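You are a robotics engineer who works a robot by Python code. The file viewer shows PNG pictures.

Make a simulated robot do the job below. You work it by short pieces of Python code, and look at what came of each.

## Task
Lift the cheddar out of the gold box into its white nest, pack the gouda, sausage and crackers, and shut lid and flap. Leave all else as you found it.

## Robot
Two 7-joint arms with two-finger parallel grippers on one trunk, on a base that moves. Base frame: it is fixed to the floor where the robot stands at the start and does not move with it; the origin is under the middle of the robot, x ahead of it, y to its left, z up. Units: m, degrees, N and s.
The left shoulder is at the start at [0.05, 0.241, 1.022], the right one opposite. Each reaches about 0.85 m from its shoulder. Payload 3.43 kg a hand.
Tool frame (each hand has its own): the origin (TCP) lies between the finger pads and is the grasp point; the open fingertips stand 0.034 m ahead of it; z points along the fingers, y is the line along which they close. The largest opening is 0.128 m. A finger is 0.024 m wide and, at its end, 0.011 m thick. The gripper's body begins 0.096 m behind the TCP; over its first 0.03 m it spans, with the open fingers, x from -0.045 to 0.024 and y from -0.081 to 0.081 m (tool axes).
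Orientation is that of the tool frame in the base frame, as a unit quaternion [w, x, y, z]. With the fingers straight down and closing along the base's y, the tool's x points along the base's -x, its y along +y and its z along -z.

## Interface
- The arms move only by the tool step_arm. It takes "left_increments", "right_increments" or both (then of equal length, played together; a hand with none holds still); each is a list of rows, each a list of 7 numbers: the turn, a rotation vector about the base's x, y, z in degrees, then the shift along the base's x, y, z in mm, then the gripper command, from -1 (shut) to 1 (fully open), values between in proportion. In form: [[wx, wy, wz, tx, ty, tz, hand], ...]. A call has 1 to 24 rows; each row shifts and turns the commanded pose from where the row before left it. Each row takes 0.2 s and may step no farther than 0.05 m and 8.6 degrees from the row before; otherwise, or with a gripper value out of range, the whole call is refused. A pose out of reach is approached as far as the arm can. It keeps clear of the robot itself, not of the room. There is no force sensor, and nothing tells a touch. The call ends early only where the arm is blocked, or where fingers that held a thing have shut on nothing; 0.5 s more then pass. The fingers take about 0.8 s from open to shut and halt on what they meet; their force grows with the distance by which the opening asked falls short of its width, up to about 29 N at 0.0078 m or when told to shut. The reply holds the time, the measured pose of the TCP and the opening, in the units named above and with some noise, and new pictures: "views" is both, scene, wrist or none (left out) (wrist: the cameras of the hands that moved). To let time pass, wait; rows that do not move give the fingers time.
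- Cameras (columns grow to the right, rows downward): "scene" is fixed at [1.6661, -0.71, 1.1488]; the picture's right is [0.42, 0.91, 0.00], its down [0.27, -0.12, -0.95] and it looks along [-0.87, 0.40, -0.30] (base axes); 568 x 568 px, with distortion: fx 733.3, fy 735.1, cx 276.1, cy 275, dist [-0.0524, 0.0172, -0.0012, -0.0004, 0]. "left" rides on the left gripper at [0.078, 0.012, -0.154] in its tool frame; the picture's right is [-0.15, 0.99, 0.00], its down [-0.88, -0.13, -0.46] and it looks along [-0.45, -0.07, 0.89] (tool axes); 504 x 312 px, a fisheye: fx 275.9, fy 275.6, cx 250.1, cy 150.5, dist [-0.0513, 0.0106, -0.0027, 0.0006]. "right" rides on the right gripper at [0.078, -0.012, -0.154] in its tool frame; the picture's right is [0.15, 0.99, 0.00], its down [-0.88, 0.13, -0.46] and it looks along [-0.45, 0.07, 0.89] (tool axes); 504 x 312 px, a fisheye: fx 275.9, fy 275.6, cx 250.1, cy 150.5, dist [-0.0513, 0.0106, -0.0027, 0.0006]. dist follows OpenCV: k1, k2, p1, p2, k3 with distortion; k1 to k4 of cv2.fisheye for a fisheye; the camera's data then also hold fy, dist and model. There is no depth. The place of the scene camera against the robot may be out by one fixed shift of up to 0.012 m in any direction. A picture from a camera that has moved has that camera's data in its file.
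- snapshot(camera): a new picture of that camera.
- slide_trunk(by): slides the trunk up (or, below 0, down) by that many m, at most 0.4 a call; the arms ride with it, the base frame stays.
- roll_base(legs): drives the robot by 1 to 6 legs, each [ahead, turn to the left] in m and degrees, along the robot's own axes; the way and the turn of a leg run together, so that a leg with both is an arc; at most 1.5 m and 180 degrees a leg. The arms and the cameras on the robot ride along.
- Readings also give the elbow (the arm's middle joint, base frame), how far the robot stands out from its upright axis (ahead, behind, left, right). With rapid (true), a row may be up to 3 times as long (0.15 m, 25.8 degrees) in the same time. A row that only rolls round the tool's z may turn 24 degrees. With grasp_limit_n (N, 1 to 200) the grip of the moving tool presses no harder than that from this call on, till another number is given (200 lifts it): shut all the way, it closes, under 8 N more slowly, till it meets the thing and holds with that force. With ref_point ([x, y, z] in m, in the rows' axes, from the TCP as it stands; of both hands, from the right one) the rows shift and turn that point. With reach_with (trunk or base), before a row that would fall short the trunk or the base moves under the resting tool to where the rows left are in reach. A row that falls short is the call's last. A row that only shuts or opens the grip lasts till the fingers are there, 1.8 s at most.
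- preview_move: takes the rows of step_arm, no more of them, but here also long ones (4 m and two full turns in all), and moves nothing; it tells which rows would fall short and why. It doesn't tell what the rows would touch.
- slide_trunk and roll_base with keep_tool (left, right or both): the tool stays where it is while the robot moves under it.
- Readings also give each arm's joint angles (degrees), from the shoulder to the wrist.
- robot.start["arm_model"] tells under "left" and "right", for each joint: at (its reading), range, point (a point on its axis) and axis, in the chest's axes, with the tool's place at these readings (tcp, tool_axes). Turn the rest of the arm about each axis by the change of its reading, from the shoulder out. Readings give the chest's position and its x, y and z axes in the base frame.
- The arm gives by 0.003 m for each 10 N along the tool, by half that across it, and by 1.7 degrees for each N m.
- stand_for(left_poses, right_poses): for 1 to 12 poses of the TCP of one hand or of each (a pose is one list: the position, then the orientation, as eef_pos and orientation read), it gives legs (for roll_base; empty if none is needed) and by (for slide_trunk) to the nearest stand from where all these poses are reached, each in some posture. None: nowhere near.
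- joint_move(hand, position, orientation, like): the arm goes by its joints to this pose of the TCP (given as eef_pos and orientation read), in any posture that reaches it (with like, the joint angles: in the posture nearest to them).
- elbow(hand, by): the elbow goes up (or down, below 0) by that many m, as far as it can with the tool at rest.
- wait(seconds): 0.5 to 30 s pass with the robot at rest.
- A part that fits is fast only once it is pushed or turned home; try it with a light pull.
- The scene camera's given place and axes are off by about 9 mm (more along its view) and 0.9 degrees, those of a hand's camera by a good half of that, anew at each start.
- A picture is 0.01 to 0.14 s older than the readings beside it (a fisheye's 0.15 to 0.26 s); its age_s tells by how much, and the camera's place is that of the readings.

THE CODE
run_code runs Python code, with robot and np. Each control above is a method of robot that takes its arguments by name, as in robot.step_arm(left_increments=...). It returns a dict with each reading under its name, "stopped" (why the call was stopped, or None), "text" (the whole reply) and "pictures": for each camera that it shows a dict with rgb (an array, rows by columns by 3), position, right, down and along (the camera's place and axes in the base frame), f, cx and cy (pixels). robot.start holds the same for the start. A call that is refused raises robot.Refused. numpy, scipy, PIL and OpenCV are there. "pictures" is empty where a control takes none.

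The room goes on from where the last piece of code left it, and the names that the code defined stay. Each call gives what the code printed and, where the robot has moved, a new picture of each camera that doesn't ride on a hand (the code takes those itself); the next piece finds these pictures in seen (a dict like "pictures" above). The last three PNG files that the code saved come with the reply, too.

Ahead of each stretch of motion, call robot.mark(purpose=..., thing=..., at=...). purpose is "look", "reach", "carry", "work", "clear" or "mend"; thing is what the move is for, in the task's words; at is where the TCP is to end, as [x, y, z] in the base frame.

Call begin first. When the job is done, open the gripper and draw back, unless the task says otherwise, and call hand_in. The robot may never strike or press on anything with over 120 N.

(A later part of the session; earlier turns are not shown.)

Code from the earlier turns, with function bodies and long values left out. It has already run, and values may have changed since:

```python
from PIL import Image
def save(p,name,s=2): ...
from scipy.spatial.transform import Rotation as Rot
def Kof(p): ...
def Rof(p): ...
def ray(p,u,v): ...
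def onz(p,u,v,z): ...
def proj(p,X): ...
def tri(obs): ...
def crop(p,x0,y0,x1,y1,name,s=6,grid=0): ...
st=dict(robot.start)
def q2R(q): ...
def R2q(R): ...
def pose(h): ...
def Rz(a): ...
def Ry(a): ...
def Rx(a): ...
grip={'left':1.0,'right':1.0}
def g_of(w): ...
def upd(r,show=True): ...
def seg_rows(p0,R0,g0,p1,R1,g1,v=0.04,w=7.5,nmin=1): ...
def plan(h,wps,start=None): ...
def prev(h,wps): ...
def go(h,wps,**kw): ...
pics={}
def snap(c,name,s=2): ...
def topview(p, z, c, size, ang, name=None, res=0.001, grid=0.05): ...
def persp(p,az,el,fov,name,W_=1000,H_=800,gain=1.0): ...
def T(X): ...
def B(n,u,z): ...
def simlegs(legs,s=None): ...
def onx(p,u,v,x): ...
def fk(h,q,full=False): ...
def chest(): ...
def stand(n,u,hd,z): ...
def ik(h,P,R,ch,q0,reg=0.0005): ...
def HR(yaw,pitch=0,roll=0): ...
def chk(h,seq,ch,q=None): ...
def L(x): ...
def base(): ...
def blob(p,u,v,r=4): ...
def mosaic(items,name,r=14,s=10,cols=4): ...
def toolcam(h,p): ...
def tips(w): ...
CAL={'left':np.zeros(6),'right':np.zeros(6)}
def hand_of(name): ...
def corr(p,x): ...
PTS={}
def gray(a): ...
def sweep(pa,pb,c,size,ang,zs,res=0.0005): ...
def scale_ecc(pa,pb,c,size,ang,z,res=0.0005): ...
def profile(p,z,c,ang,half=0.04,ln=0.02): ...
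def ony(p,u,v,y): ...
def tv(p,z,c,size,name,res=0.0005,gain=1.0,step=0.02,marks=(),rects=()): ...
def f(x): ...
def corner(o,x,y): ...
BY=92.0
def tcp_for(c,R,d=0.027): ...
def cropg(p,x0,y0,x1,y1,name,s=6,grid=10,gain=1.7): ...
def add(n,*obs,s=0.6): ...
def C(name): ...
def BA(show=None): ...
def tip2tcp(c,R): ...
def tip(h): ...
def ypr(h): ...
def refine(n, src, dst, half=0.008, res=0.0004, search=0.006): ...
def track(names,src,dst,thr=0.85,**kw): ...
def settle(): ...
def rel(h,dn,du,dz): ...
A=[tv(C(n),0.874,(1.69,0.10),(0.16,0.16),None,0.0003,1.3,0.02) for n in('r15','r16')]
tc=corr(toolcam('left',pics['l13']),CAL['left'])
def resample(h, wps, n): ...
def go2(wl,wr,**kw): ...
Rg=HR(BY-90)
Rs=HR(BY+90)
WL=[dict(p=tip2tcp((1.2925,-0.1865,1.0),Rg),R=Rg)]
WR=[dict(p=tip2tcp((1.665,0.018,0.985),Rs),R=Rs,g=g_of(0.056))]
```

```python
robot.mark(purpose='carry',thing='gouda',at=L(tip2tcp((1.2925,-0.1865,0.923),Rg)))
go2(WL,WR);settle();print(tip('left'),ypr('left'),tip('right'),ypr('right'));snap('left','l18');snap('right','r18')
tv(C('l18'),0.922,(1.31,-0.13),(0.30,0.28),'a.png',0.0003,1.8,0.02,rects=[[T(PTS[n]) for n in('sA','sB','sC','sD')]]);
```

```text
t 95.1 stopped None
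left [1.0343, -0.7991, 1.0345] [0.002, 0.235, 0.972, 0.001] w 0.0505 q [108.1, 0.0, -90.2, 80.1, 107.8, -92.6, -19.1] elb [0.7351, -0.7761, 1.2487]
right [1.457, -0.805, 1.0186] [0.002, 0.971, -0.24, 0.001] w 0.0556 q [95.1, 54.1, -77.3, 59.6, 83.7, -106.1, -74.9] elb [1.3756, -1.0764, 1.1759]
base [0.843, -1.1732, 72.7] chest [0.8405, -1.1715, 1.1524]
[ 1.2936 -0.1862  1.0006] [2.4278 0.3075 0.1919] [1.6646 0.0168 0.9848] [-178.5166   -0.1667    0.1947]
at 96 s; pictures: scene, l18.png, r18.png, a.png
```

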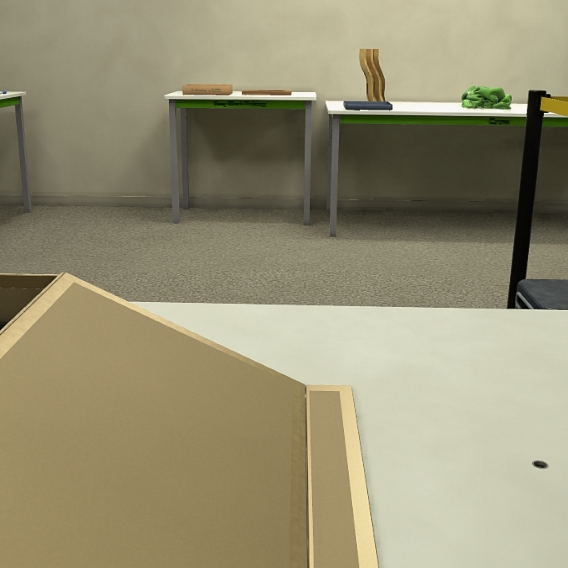

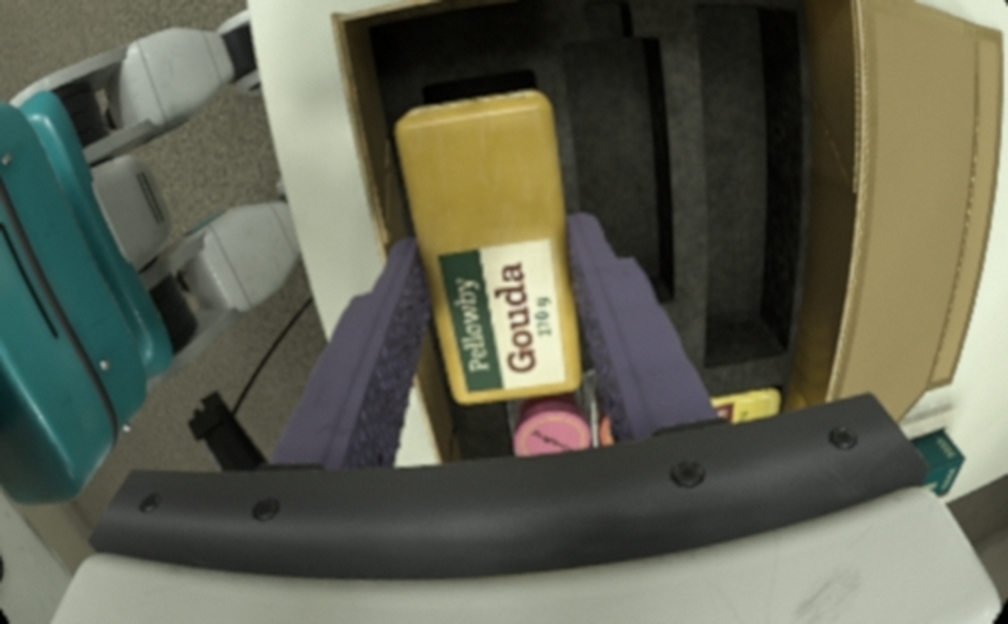

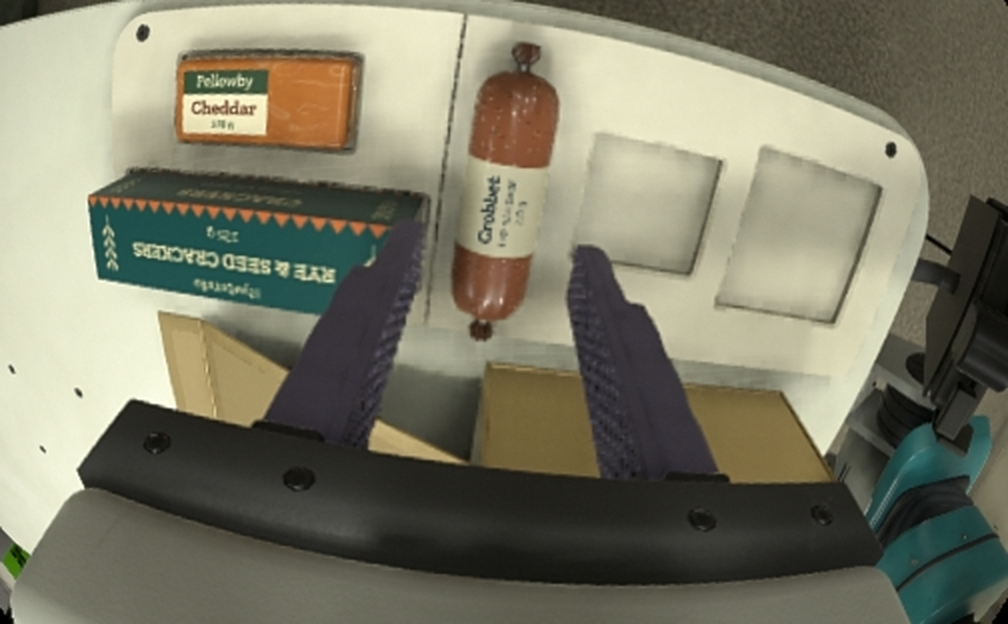

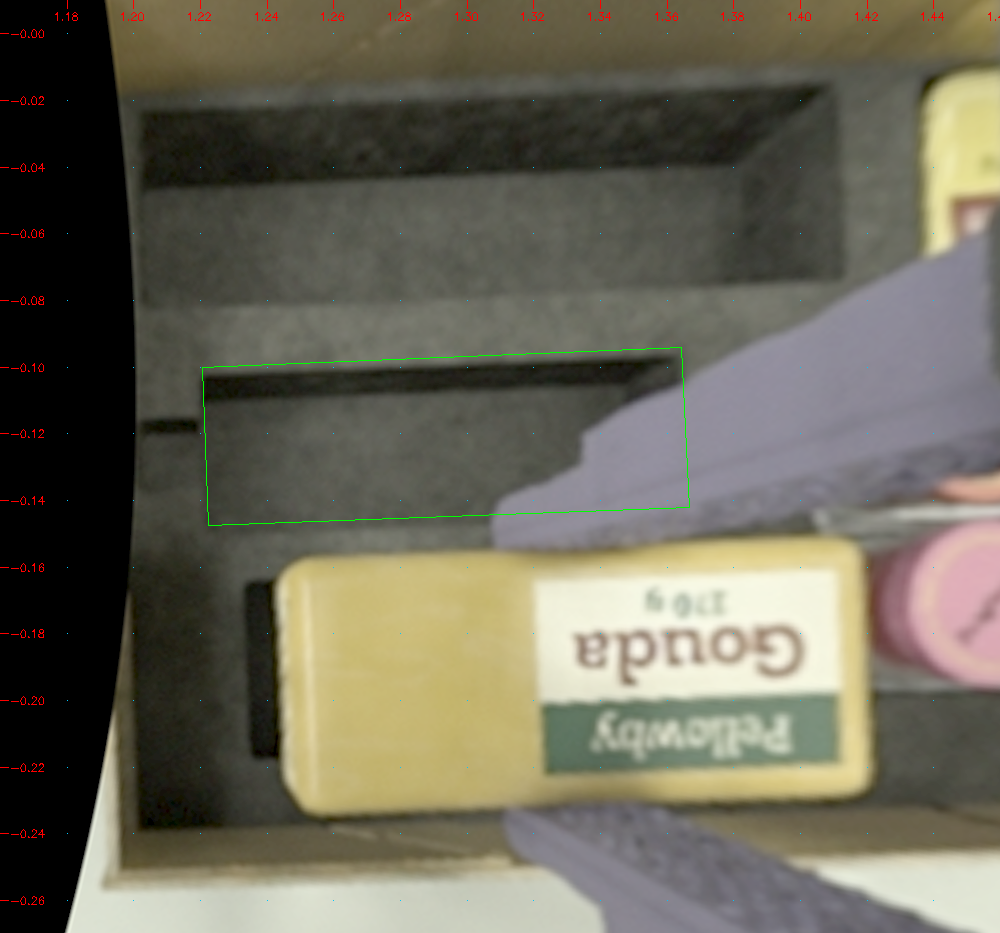

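```python
Rg=HR(2.1)
go('left',[dict(p=tip2tcp((1.2925,-0.1885,0.944),Rg),R=Rg,v=0.02)]);settle();print(tip('left'),ypr('left'));snap('left','l19')
def rect(c,l,w,ang): 
    d=np.array([np.cos(np.radians(ang)),np.sin(np.radians(ang))]);e=np.array([-d[1],d[0]]);return [np.array(c[:2])+a*l/2*d+b*w/2*e for a,b in((1,1),(1,-1),(-1,-1),(-1,1))]
tv(C('l19'),0.922,(1.29,-0.17),(0.2,0.16),'a.png',0.0002,2.2,0.01,rects=[rect(tip('left'),0.113,0.0505,ypr('left')[0])]);
```

```text
t 96.6 stopped None
left [1.0339, -0.7997, 0.9763] [-0.004, 0.239, 0.971, -0.003] w 0.0505 q [103.9, 0.0, -95.2, 82.6, 104.7, -87.2, -18.5] elb [0.7375, -0.7717, 1.225]
right [1.4577, -0.8055, 1.0194] [0.002, 0.97, -0.242, 0.001] w 0.0556 q [95.1, 54.2, -77.2, 59.7, 83.8, -106.2, -74.7] elb [1.3745, -1.0787, 1.1742]
base [0.843, -1.1731, 72.7] chest [0.8411, -1.1713, 1.1517]
[ 1.2934 -0.1872  0.9426] [ 1.8433 -0.3903 -0.3321]
at 97 s; pictures: scene, l19.png, a.png
```

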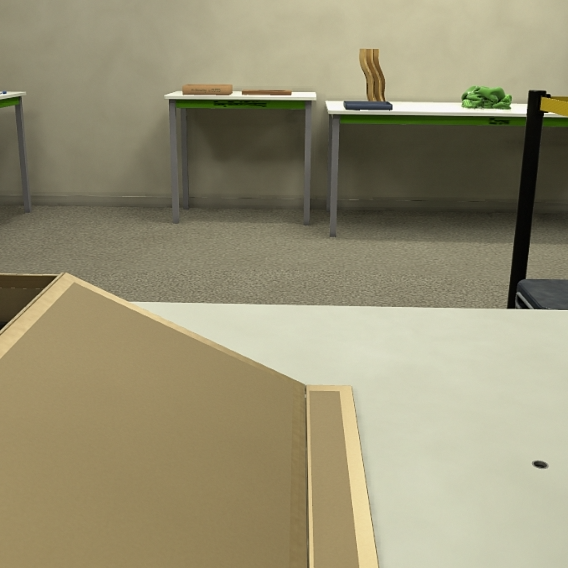

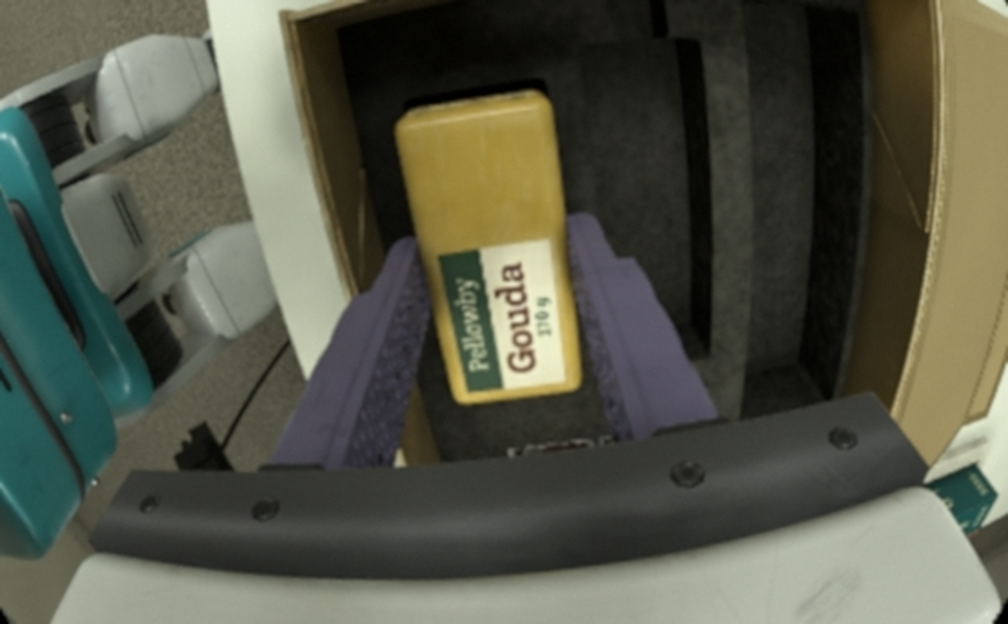

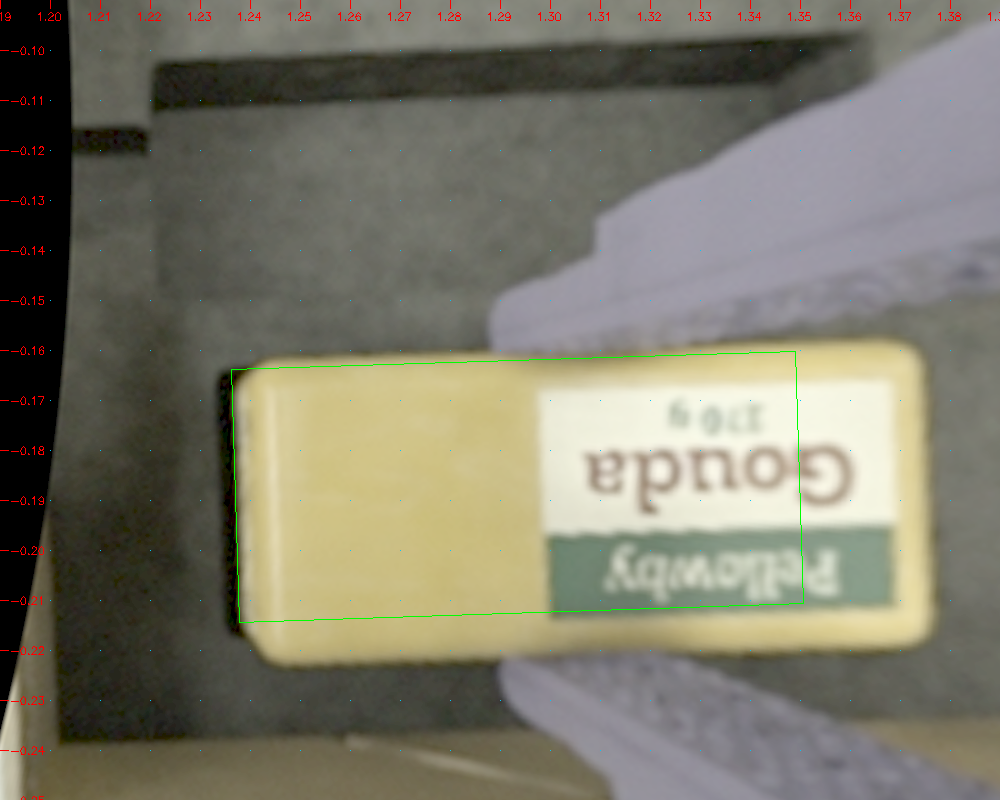

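```python
go('left',[dict(p=rel('left',-0.001,-0.0014,-0.003)),dict(p=rel('left',-0.001,-0.0014,-0.020),v=0.005)]);settle();print(tip('left'),ypr('left'));snap('left','l20')
tv(C('l20'),0.922,(1.29,-0.17),(0.2,0.16),'a.png',0.0002,2.2,0.01,rects=[rect(tip('left'),0.113,0.0505,ypr('left')[0])]);
```

```text
t 98.3 stopped None
left [1.0321, -0.8003, 0.9644] [-0.003, 0.239, 0.971, -0.005] w 0.0505 q [102.5, 0.4, -95.8, 83.4, 103.8, -86.4, -18.2] elb [0.7347, -0.7685, 1.2155]
right [1.4561, -0.8052, 1.0193] [0.001, 0.97, -0.242, 0.001] w 0.0556 q [95.1, 54.2, -77.2, 59.8, 83.8, -106.2, -74.6] elb [1.3745, -1.0787, 1.1742]
base [0.843, -1.1731, 72.7] chest [0.8413, -1.1734, 1.1522]
[ 1.2923 -0.1886  0.9303] [ 1.8433 -0.1969 -0.6385]
at 99 s; pictures: scene, l20.png, a.png
```

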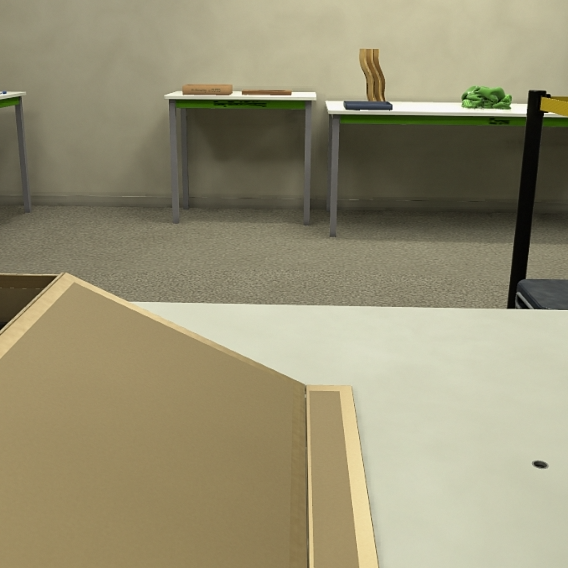

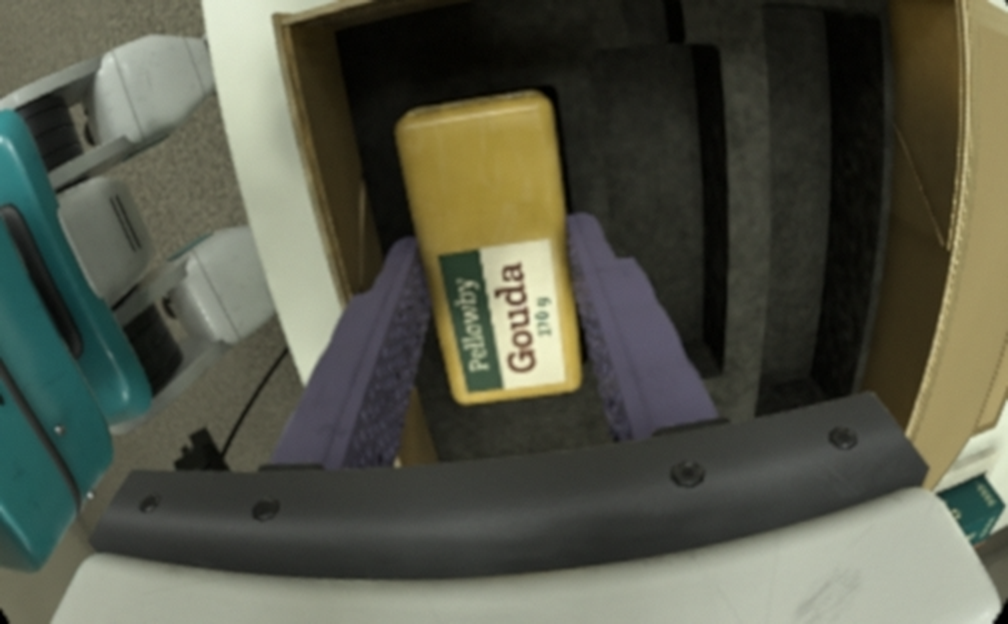

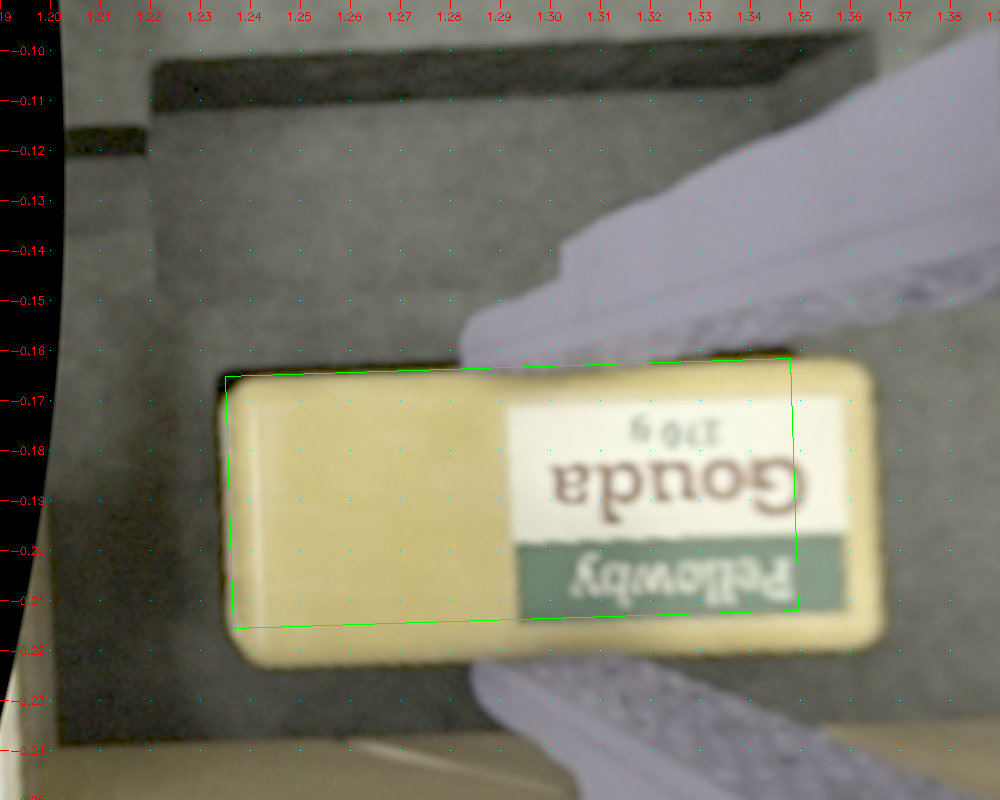

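```python
def inc(h,steps,**kw):
    rows=[]
    for s in steps:
        g=s[3] if len(s)>3 else grip[h];grip[h]=g;rows.append(L([0,0,0,*(B(*s[:3])),g]))
    return upd(robot.step_arm(**{h+'_increments':rows},**kw),False)
robot.mark(purpose='mend',thing='gouda',at=L(tip2tcp((1.2935,-0.187,0.923),Rg)))
r=inc('left',[(0,0,10.5),(1.1,1.7,0)]);settle();print(r['stopped'],tip('left'),ypr('left'));snap('left','l21')
tv(C('l21'),0.922,(1.29,-0.17),(0.2,0.16),'a.png',0.0002,2.2,0.01,rects=[rect(tip('left'),0.113,0.0505,ypr('left')[0])]);print(T(C('l21')['position']))
```

```text
None [ 1.2919 -0.1877  0.9337] [ 1.8437 -0.279  -0.3047]
[ 1.2164 -0.1776  1.1203]
at 100 s; pictures: scene, l21.png, a.png
```

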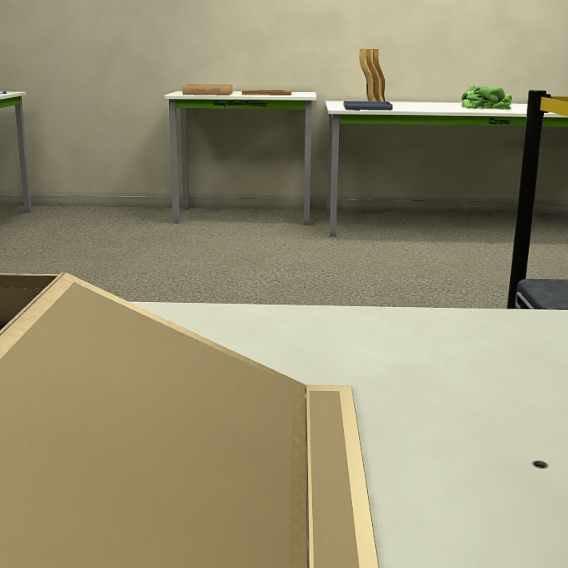

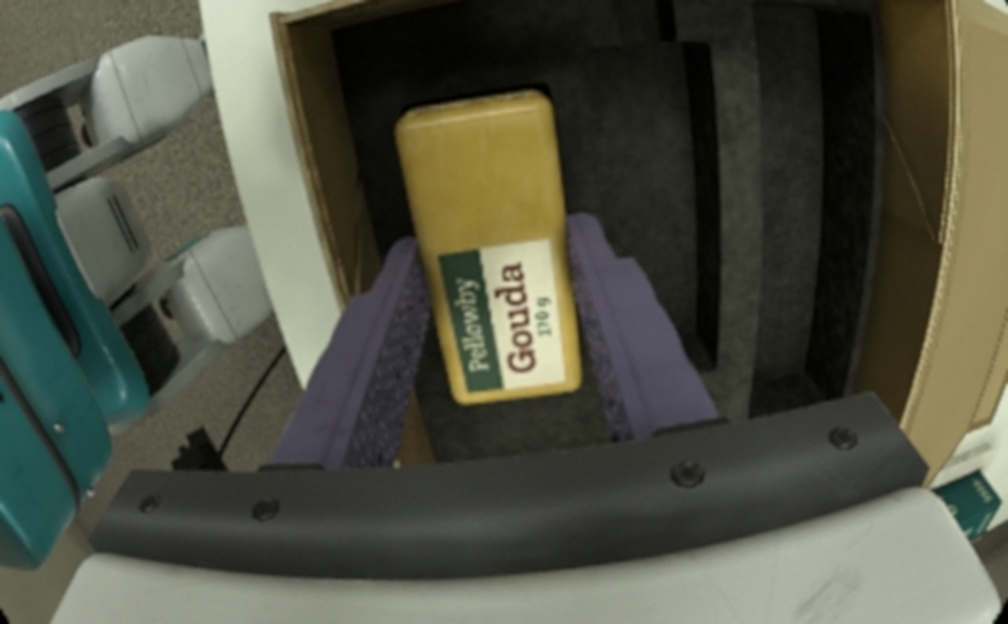

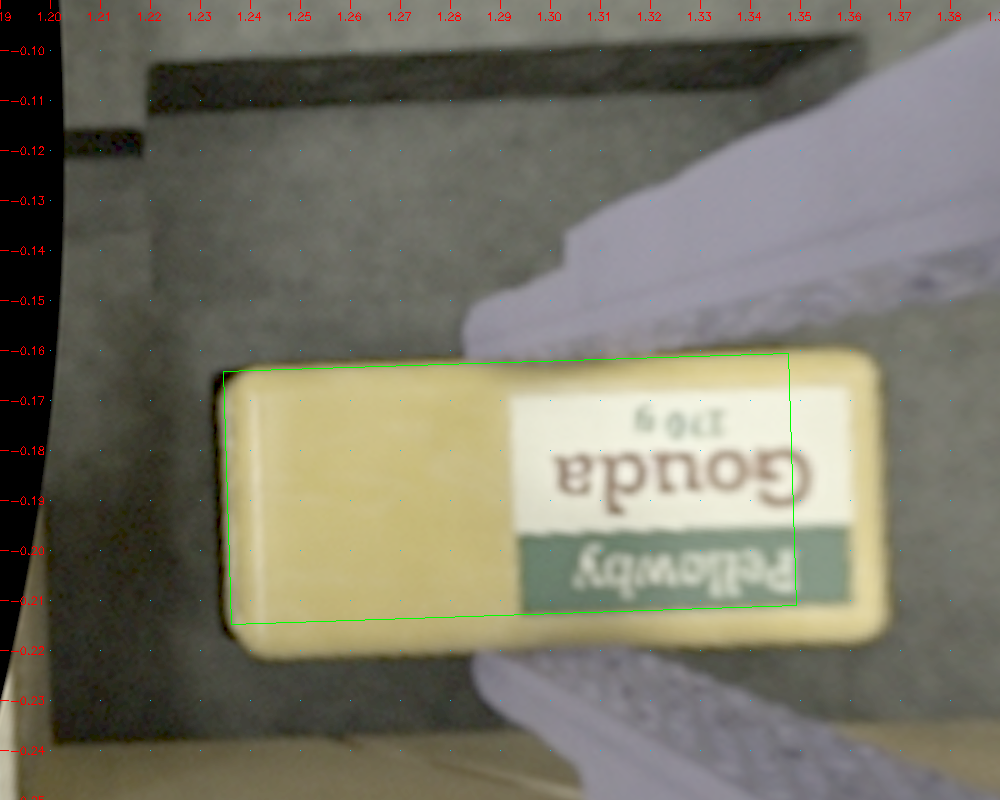

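```python
robot.mark(purpose='carry',thing='gouda',at=L(tip2tcp((1.2925,-0.1877,0.923),Rg)))
z0=tip('left')[2]
r=inc('left',[(0,0,-3.5),(0,0,-3.5)]);print(r['stopped'],tip('left'),ypr('left'))
if tip('left')[2]<0.9285:
    r=inc('left',[(0,0,-4)])
settle();print(r['stopped'],tip('left'),ypr('left'),st['chest position']);snap('left','l22')
tv(C('l22'),0.922,(1.29,-0.17),(0.2,0.16),'a.png',0.0002,2.2,0.01);
```

```text
None [ 1.2926 -0.1865  0.9253] [ 1.8437 -0.279  -0.3047]
None [ 1.2925 -0.187   0.9235] [ 1.8437 -0.279  -0.3047] [0.8403, -1.1715, 1.1518]
at 102 s; pictures: scene, l22.png, a.png
```

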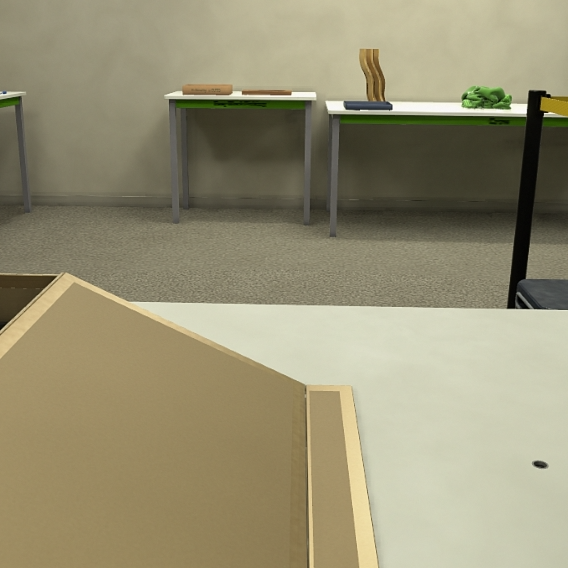

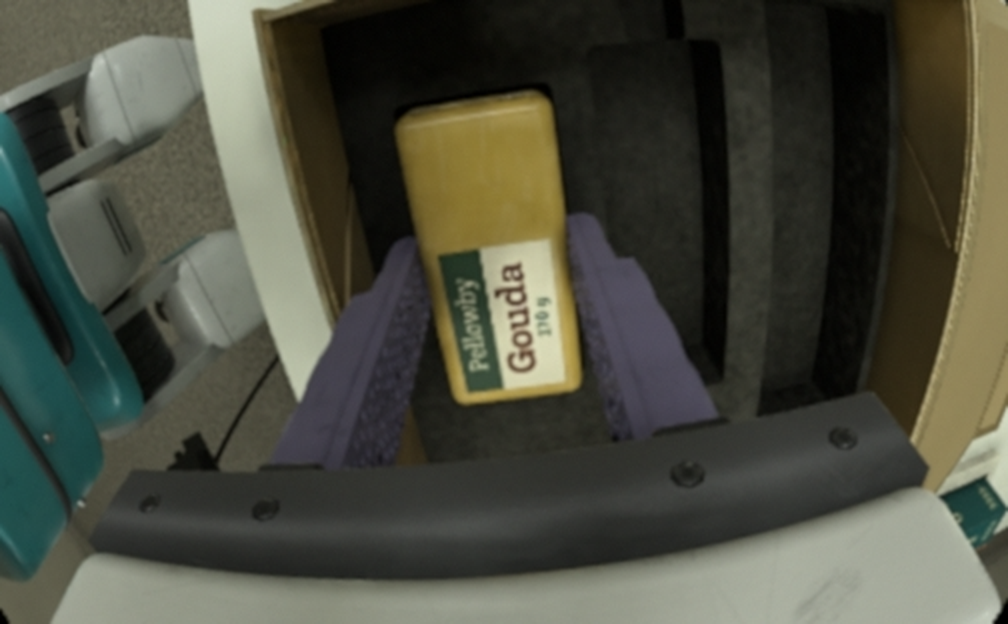

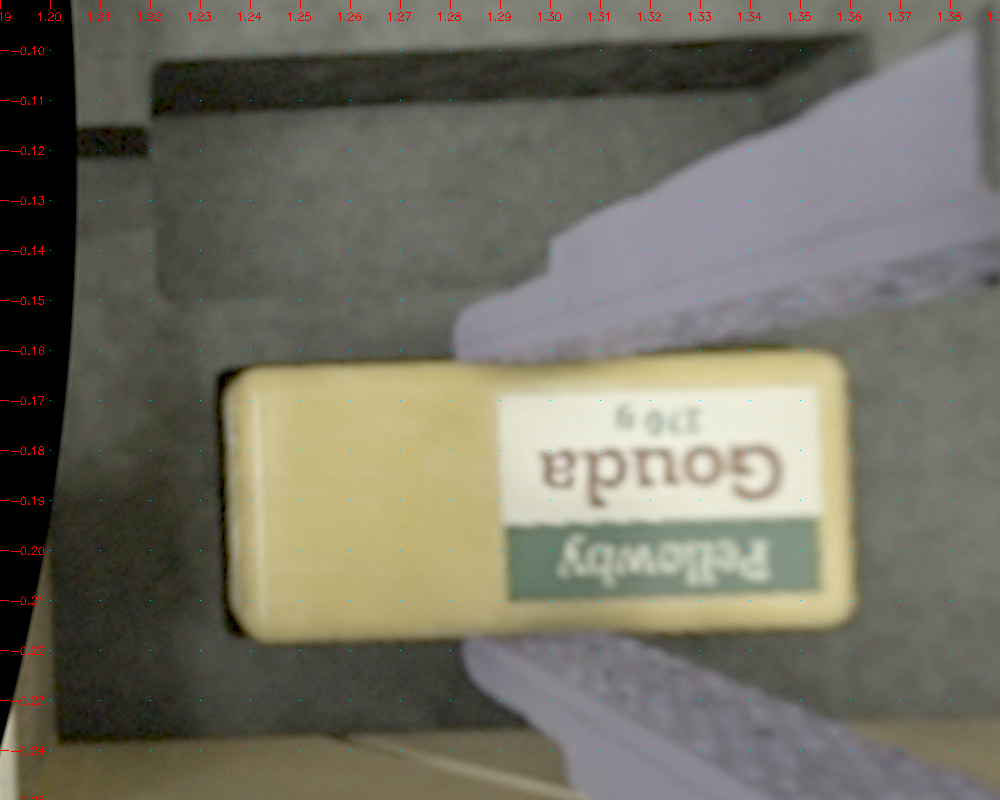

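```python
robot.mark(purpose='clear',thing='gouda',at=L(rel('left',0,0,0.075)))
go('left',[dict(g=g_of(0.057)),dict(p=rel('left',0,0,0.075),v=0.026)]);settle();print(tip('left'),ypr('left'));snap('left','l23')
tv(C('l23'),0.930,(1.29,-0.17),(0.2,0.16),'a.png',0.0002,2.0,0.01);
```

```text
t 103.7 stopped None
left [1.0309, -0.8, 1.0317] [-0.003, 0.239, 0.971, -0.002] w 0.0573 q [108.7, 0.0, -91.1, 80.1, 108.8, -92.5, -19.8] elb [0.7342, -0.781, 1.2499]
right [1.457, -0.8048, 1.0202] [0.002, 0.97, -0.242, 0.001] w 0.0556 q [95.1, 54.2, -77.2, 59.7, 83.8, -106.2, -74.7] elb [1.3745, -1.0787, 1.1742]
base [0.843, -1.1731, 72.7] chest [0.8403, -1.1715, 1.1517]
[ 1.2911 -0.1888  0.9977] [ 1.8437 -0.279  -0.3047]
at 104 s; pictures: scene, l23.png, a.png
```

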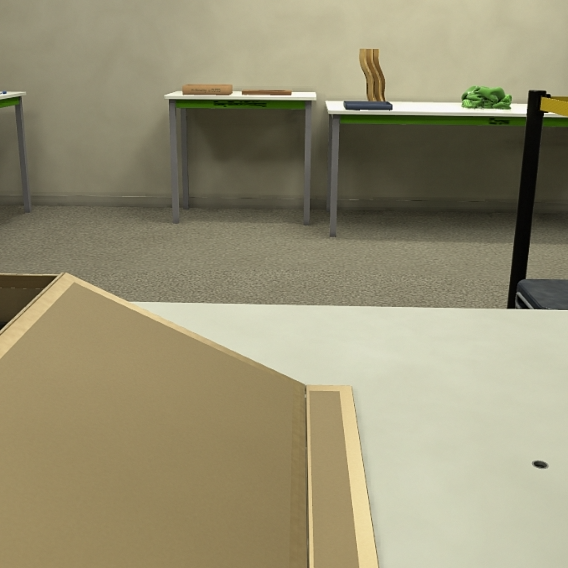

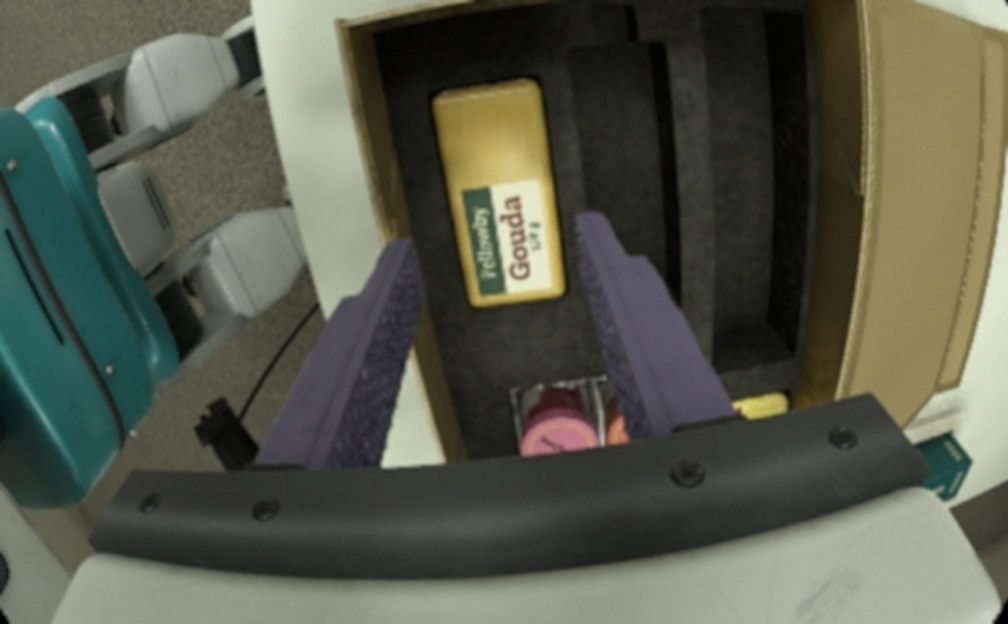

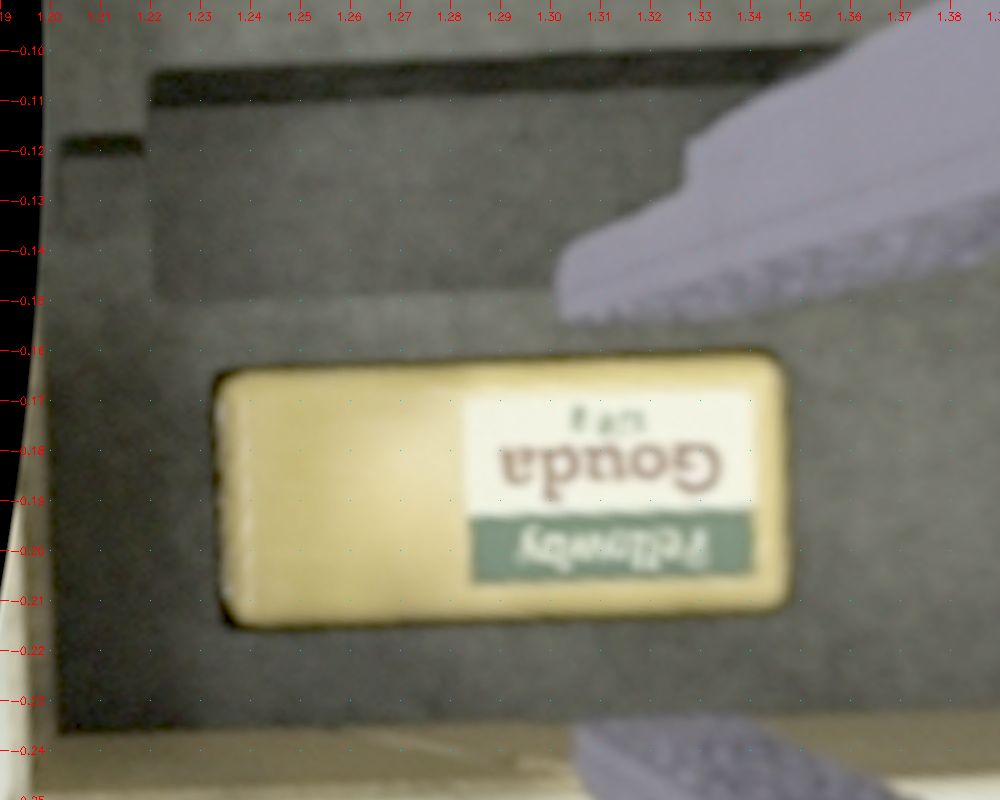

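```python
snap('right','r23')
X,e=tri([(C('r17'),391.5,30),(C('r18'),240.3,165),(C('r16'),441,35),(C('r15'),425.5,24)]);print('knot',T(X),e)
for nm,o in dict(topNL=[('r17',377.5,78.5),('r16',428,104),('r15',412,86.5),('r9',275,11)],topFL=[('r18',48.5,138.5),('r9',278,72.3),('r3',382.7,113)],topFR=[('r18',44,97),('r17',271,222),('r9',257.3,72)]).items():
    X,e=tri([(C(a),u,v) for a,u,v in o]);print(nm,T(X),e)
tv(C('r23'),0.887,(1.665,0.03),(0.24,0.16),'a.png',0.00024,1.0,0.01);print(T(C('r23')['position']))
```

```text
knot [1.581  0.0127 0.8933] [0.0012, 0.0018, 0.0008, 0.0007]
topNL [1.5857 0.0612 0.9133] [0.0016, 0.0008, 0.0007, 0.0016]
topFL [1.5918 0.2534 0.9387] [0.0064, 0.0094, 0.0119]
topFR [1.6416 0.264  0.9217] [0.002, 0.0017, 0.0005]
[1.7416 0.0271 1.1738]
at 104 s; pictures: r23.png, a.png
```

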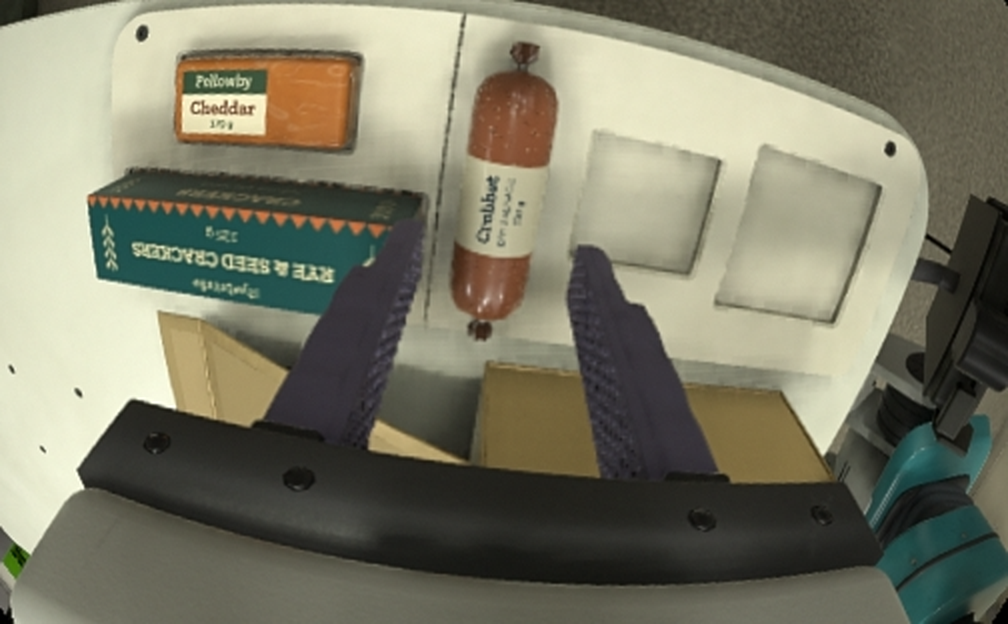

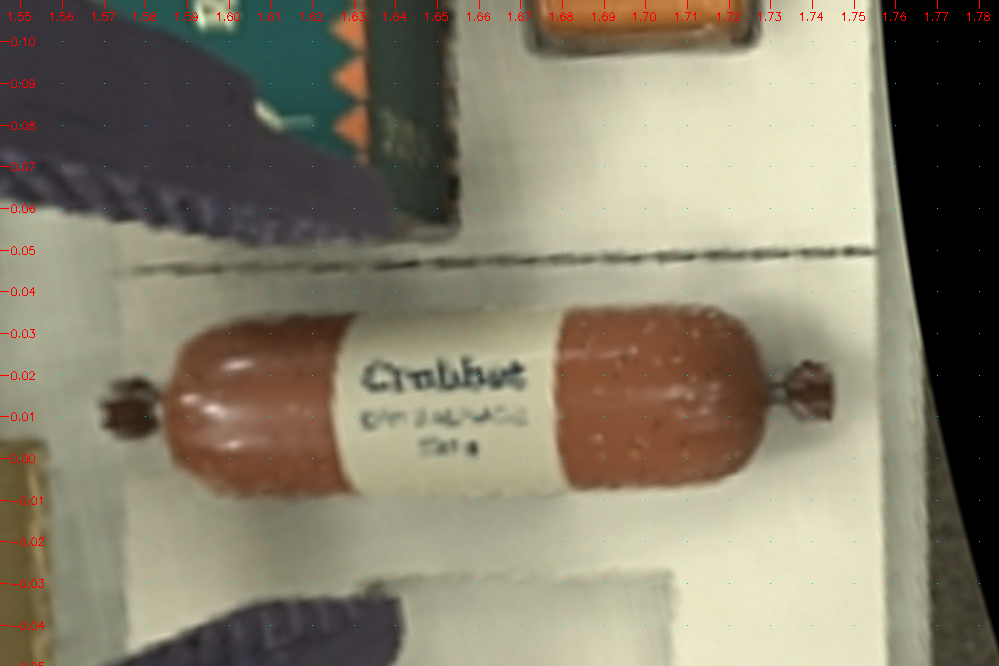

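```python
Rp=HR(15,15);Rs=HR(181.9)
WL=[dict(p=tip2tcp((1.10,-0.21,1.03),Rp),R=Rp)]
WR=[dict(p=tip2tcp((1.659,0.0138,0.93),Rs),R=Rs,v=0.02),dict(p=tip2tcp((1.659,0.0138,0.886),Rs),v=0.015)]
robot.mark(purpose='reach',thing='sausage',at=L(WR[-1]['p']))
go2(WL,WR);settle();print(tip('left'),ypr('left'),tip('right'),ypr('right'));snap('left','l24');snap('right','r24')
A=[tv(C(n),0.892,(1.665,0.02),(0.24,0.09),None,0.00024,1.0,0.01) for n in('r23','r24')];Image.fromarray(np.vstack(A)).save('a.png')
```

```text
t 105.9 stopped None
left [0.8473, -0.722, 1.0632] [0.133, 0.127, 0.983, -0.013] w 0.0573 q [105.7, 44.2, -84.5, 104.8, 111.3, -88.6, -23.7] elb [0.5015, -0.7722, 1.2172]
right [1.4506, -0.8051, 0.92] [0.0, 0.972, -0.236, 0.002] w 0.0556 q [84.7, 57.2, -80.3, 65.5, 85.1, -93.6, -72.4] elb [1.3793, -1.0974, 1.1381]
base [0.843, -1.1731, 72.7] chest [0.8417, -1.172, 1.1537]
[ 1.1016 -0.2084  1.0304] [14.7159 15.1243  0.4581] [1.6588 0.0137 0.8862] [-177.7946   -0.0843   -0.1384]
at 106 s; pictures: scene, l24.png, r24.png, a.png
```

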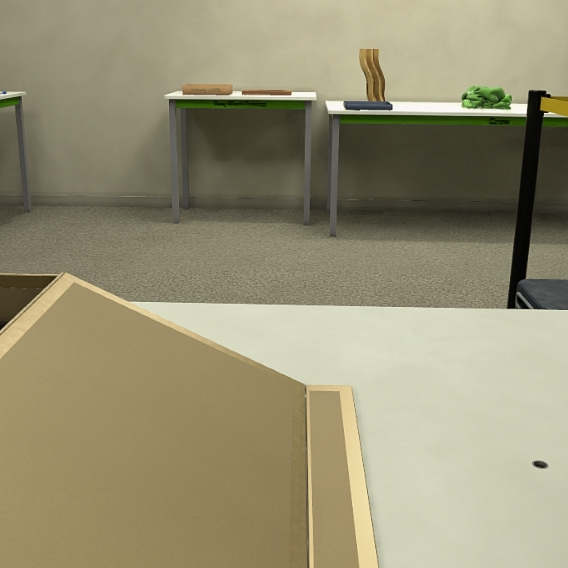

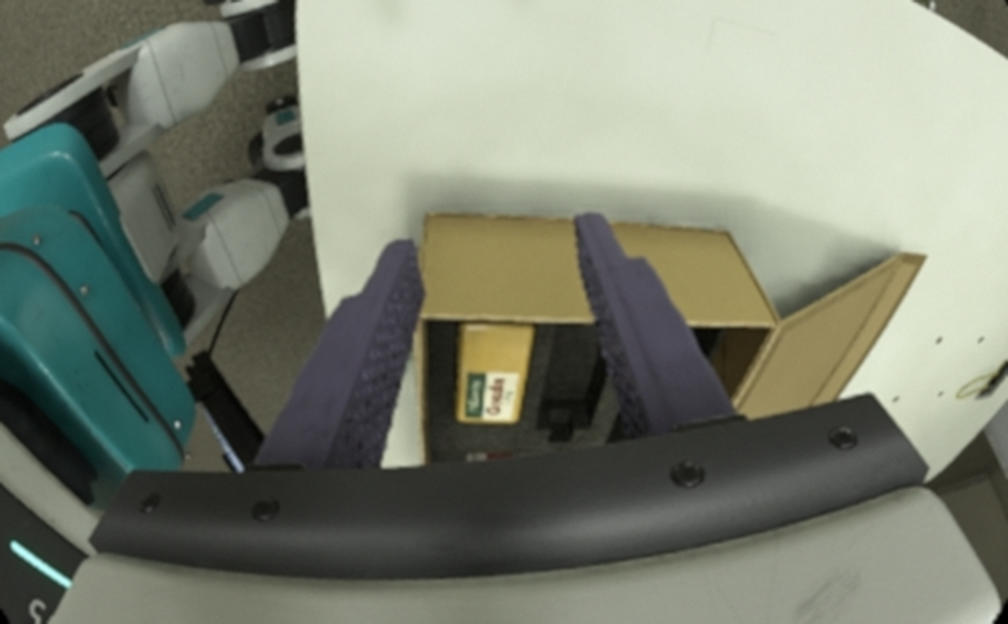

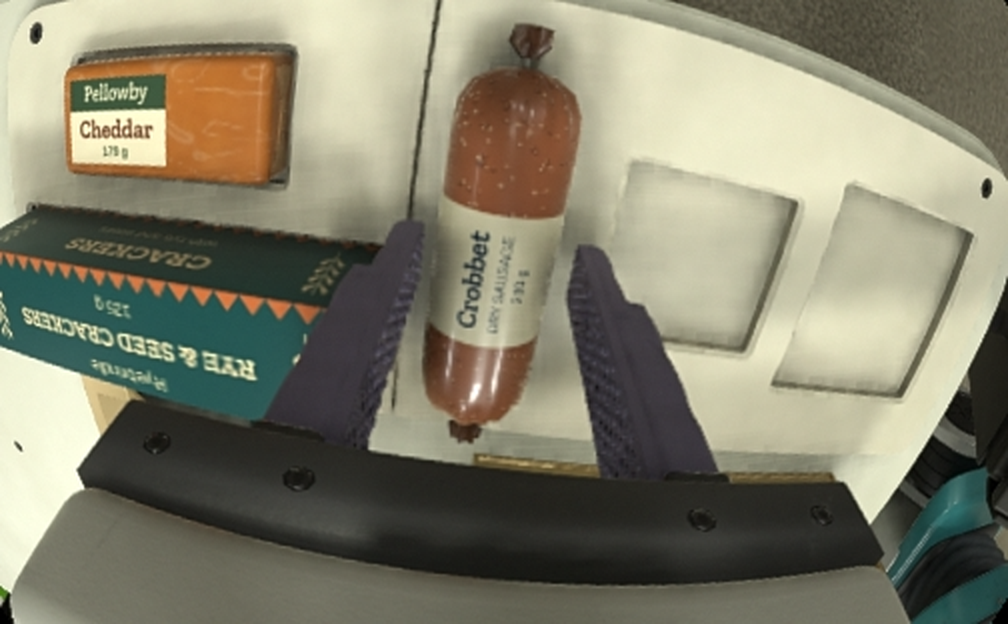

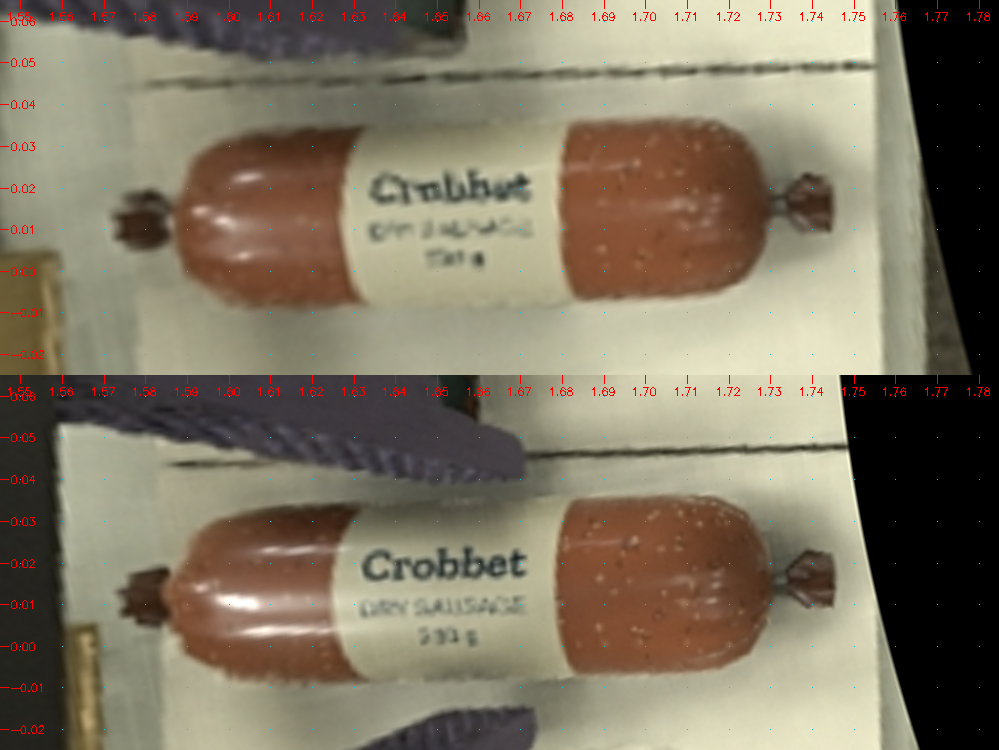

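```python
go('right',[dict(p=rel('right',-0.001,0,-0.0055)),dict(g=-1)]);print(tip('right'),ypr('right'))
saP=pose('right')
if 0.038<st['right_grip_width']<0.047:
    robot.mark(purpose='carry',thing='sausage',at=L(tip2tcp((1.2935,-0.1215,0.923),Rs)))
    go('right',[dict(p=rel('right',0,0,0.02),v=0.01),dict(p=rel('right',0,-0.005,0.11),v=0.03)]);settle()
snap('right','r25');print(tip('right'))
```

```text
t 107.7 stopped None
left [0.8476, -0.7216, 1.0631] [0.131, 0.127, 0.983, -0.013] w 0.0573 q [105.8, 44.0, -84.6, 104.7, 111.3, -88.8, -23.6] elb [0.5012, -0.7742, 1.2185]
right [1.4497, -0.8041, 0.9139] [-0.002, 0.972, -0.236, 0.002] w 0.0451 q [84.0, 57.4, -80.2, 66.0, 84.9, -92.6, -72.0] elb [1.3801, -1.0986, 1.1381]
base [0.843, -1.1731, 72.7] chest [0.8417, -1.1718, 1.1537]
[1.6578 0.0142 0.8799] [-177.7949   -0.1686   -0.2767]
t 109.6 stopped None
left [0.8478, -0.7217, 1.0631] [0.131, 0.127, 0.983, -0.013] w 0.0573 q [105.8, 44.0, -84.6, 104.7, 111.3, -88.8, -23.6] elb [0.5012, -0.7742, 1.2185]
right [1.4472, -0.8123, 1.0233] [-0.001, 0.972, -0.236, 0.002] w 0.0451 q [94.5, 56.1, -75.8, 64.5, 84.3, -107.1, -72.3] elb [1.3757, -1.0922, 1.1738]
base [0.843, -1.1731, 72.7] chest [0.8418, -1.1718, 1.1537]
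[1.6583 0.0062 0.9886]
at 110 s; pictures: scene, r25.png
```

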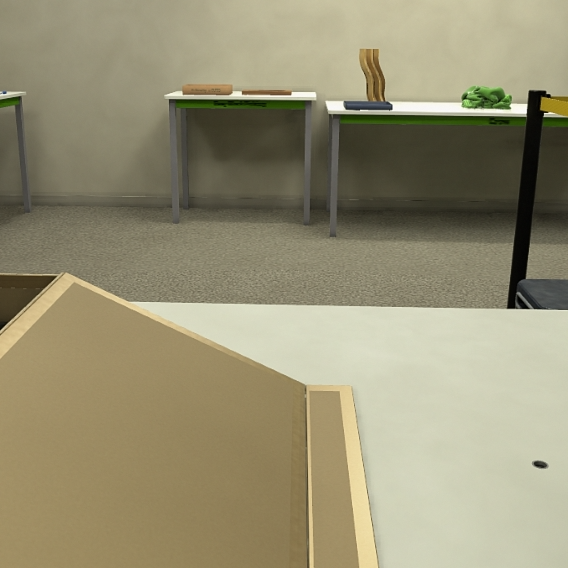

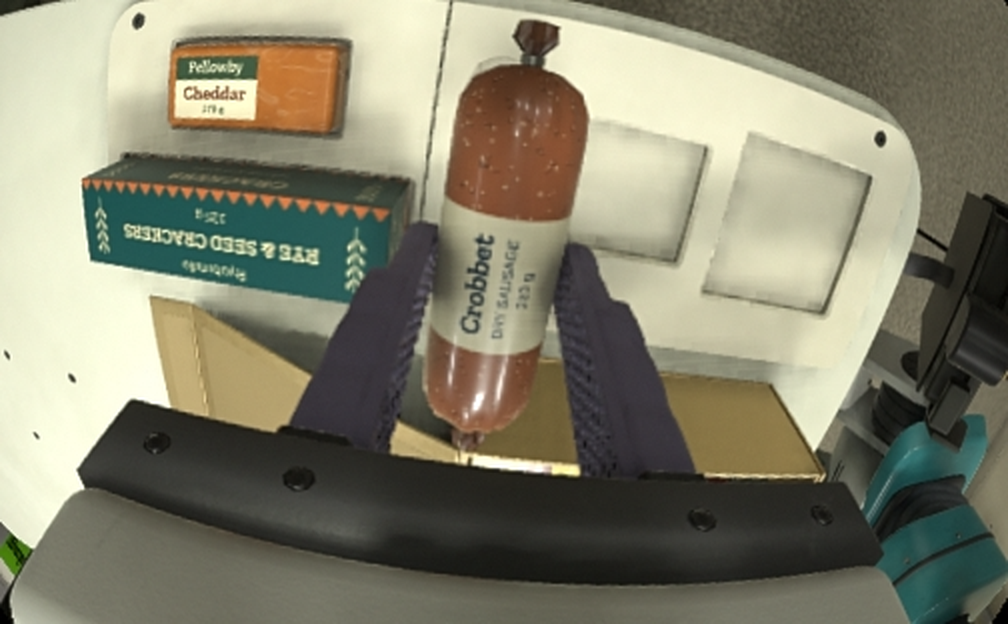

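```python
tc=corr(toolcam('right',pics['r25']),CAL['right'])
for z in(0.024,0.028,0.032):
    q=np.array([onz(tc,u/2-.25,v/2-.25,z) for u,v in((445,197),(571,214),(541,348),(431,331),(538,20),(533,60),(466,447))]);print(z,'w',np.linalg.norm(q[0]-q[1]).round(4),np.linalg.norm(q[2]-q[3]).round(4),'c',q[:4].mean(0),q[4:,:2].ravel())
sc=np.mean([T(PTS[n]) for n in('sA','sB','sC','sD')],0);print(sc)
Rs=HR(182.2)
go('right',[dict(p=tip2tcp((1.635,-0.005,1.012),Rs),R=Rs),dict(p=tip2tcp((1.32,-0.115,1.012),Rs),v=0.035),dict(p=tip2tcp((sc[0],sc[1],0.995),Rs),v=0.02),dict(p=tip2tcp((sc[0],sc[1],0.985),Rs))]);settle();print(tip('right'),ypr('right'))
snap('right','r26');snap('left','l26')
tv(C('r26'),0.922,(1.30,-0.12),(0.24,0.12),'a.png',0.00024,2.0,0.01,rects=[rect(tip('right'),0.14,0.045,ypr('right')[0])]);
```

```text
0.024 w 0.0431 0.0422 c [-0.0014  0.0003  0.024 ] [ 0.0887  0.0001  0.0752  0.0006 -0.084  -0.0011]
0.028 w 0.044 0.0432 c [-0.0033  0.0005  0.028 ] [ 0.0889  0.0003  0.0751  0.0008 -0.0876 -0.001 ]
0.032 w 0.045 0.0441 c [-0.0051  0.0007  0.032 ] [ 0.0891  0.0005  0.075   0.001  -0.0913 -0.0008]
[ 1.2935 -0.121   0.9222]
t 113.2 stopped None
left [0.8474, -0.722, 1.0628] [0.131, 0.127, 0.983, -0.013] w 0.0573 q [105.8, 44.1, -84.5, 104.8, 111.3, -88.8, -23.6] elb [0.5017, -0.7739, 1.2178]
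right [1.0665, -0.7396, 1.0181] [0.001, 0.971, -0.238, -0.002] w 0.0451 q [99.6, 23.4, -84.7, 87.6, 98.7, -99.2, -14.8] elb [1.2752, -0.9548, 1.2033]
base [0.843, -1.1731, 72.7] chest [0.8419, -1.1719, 1.1532]
[ 1.292  -0.1187  0.9842] [-178.0446    0.1954    0.1659]
at 114 s; pictures: scene, r26.png, l26.png, a.png
```

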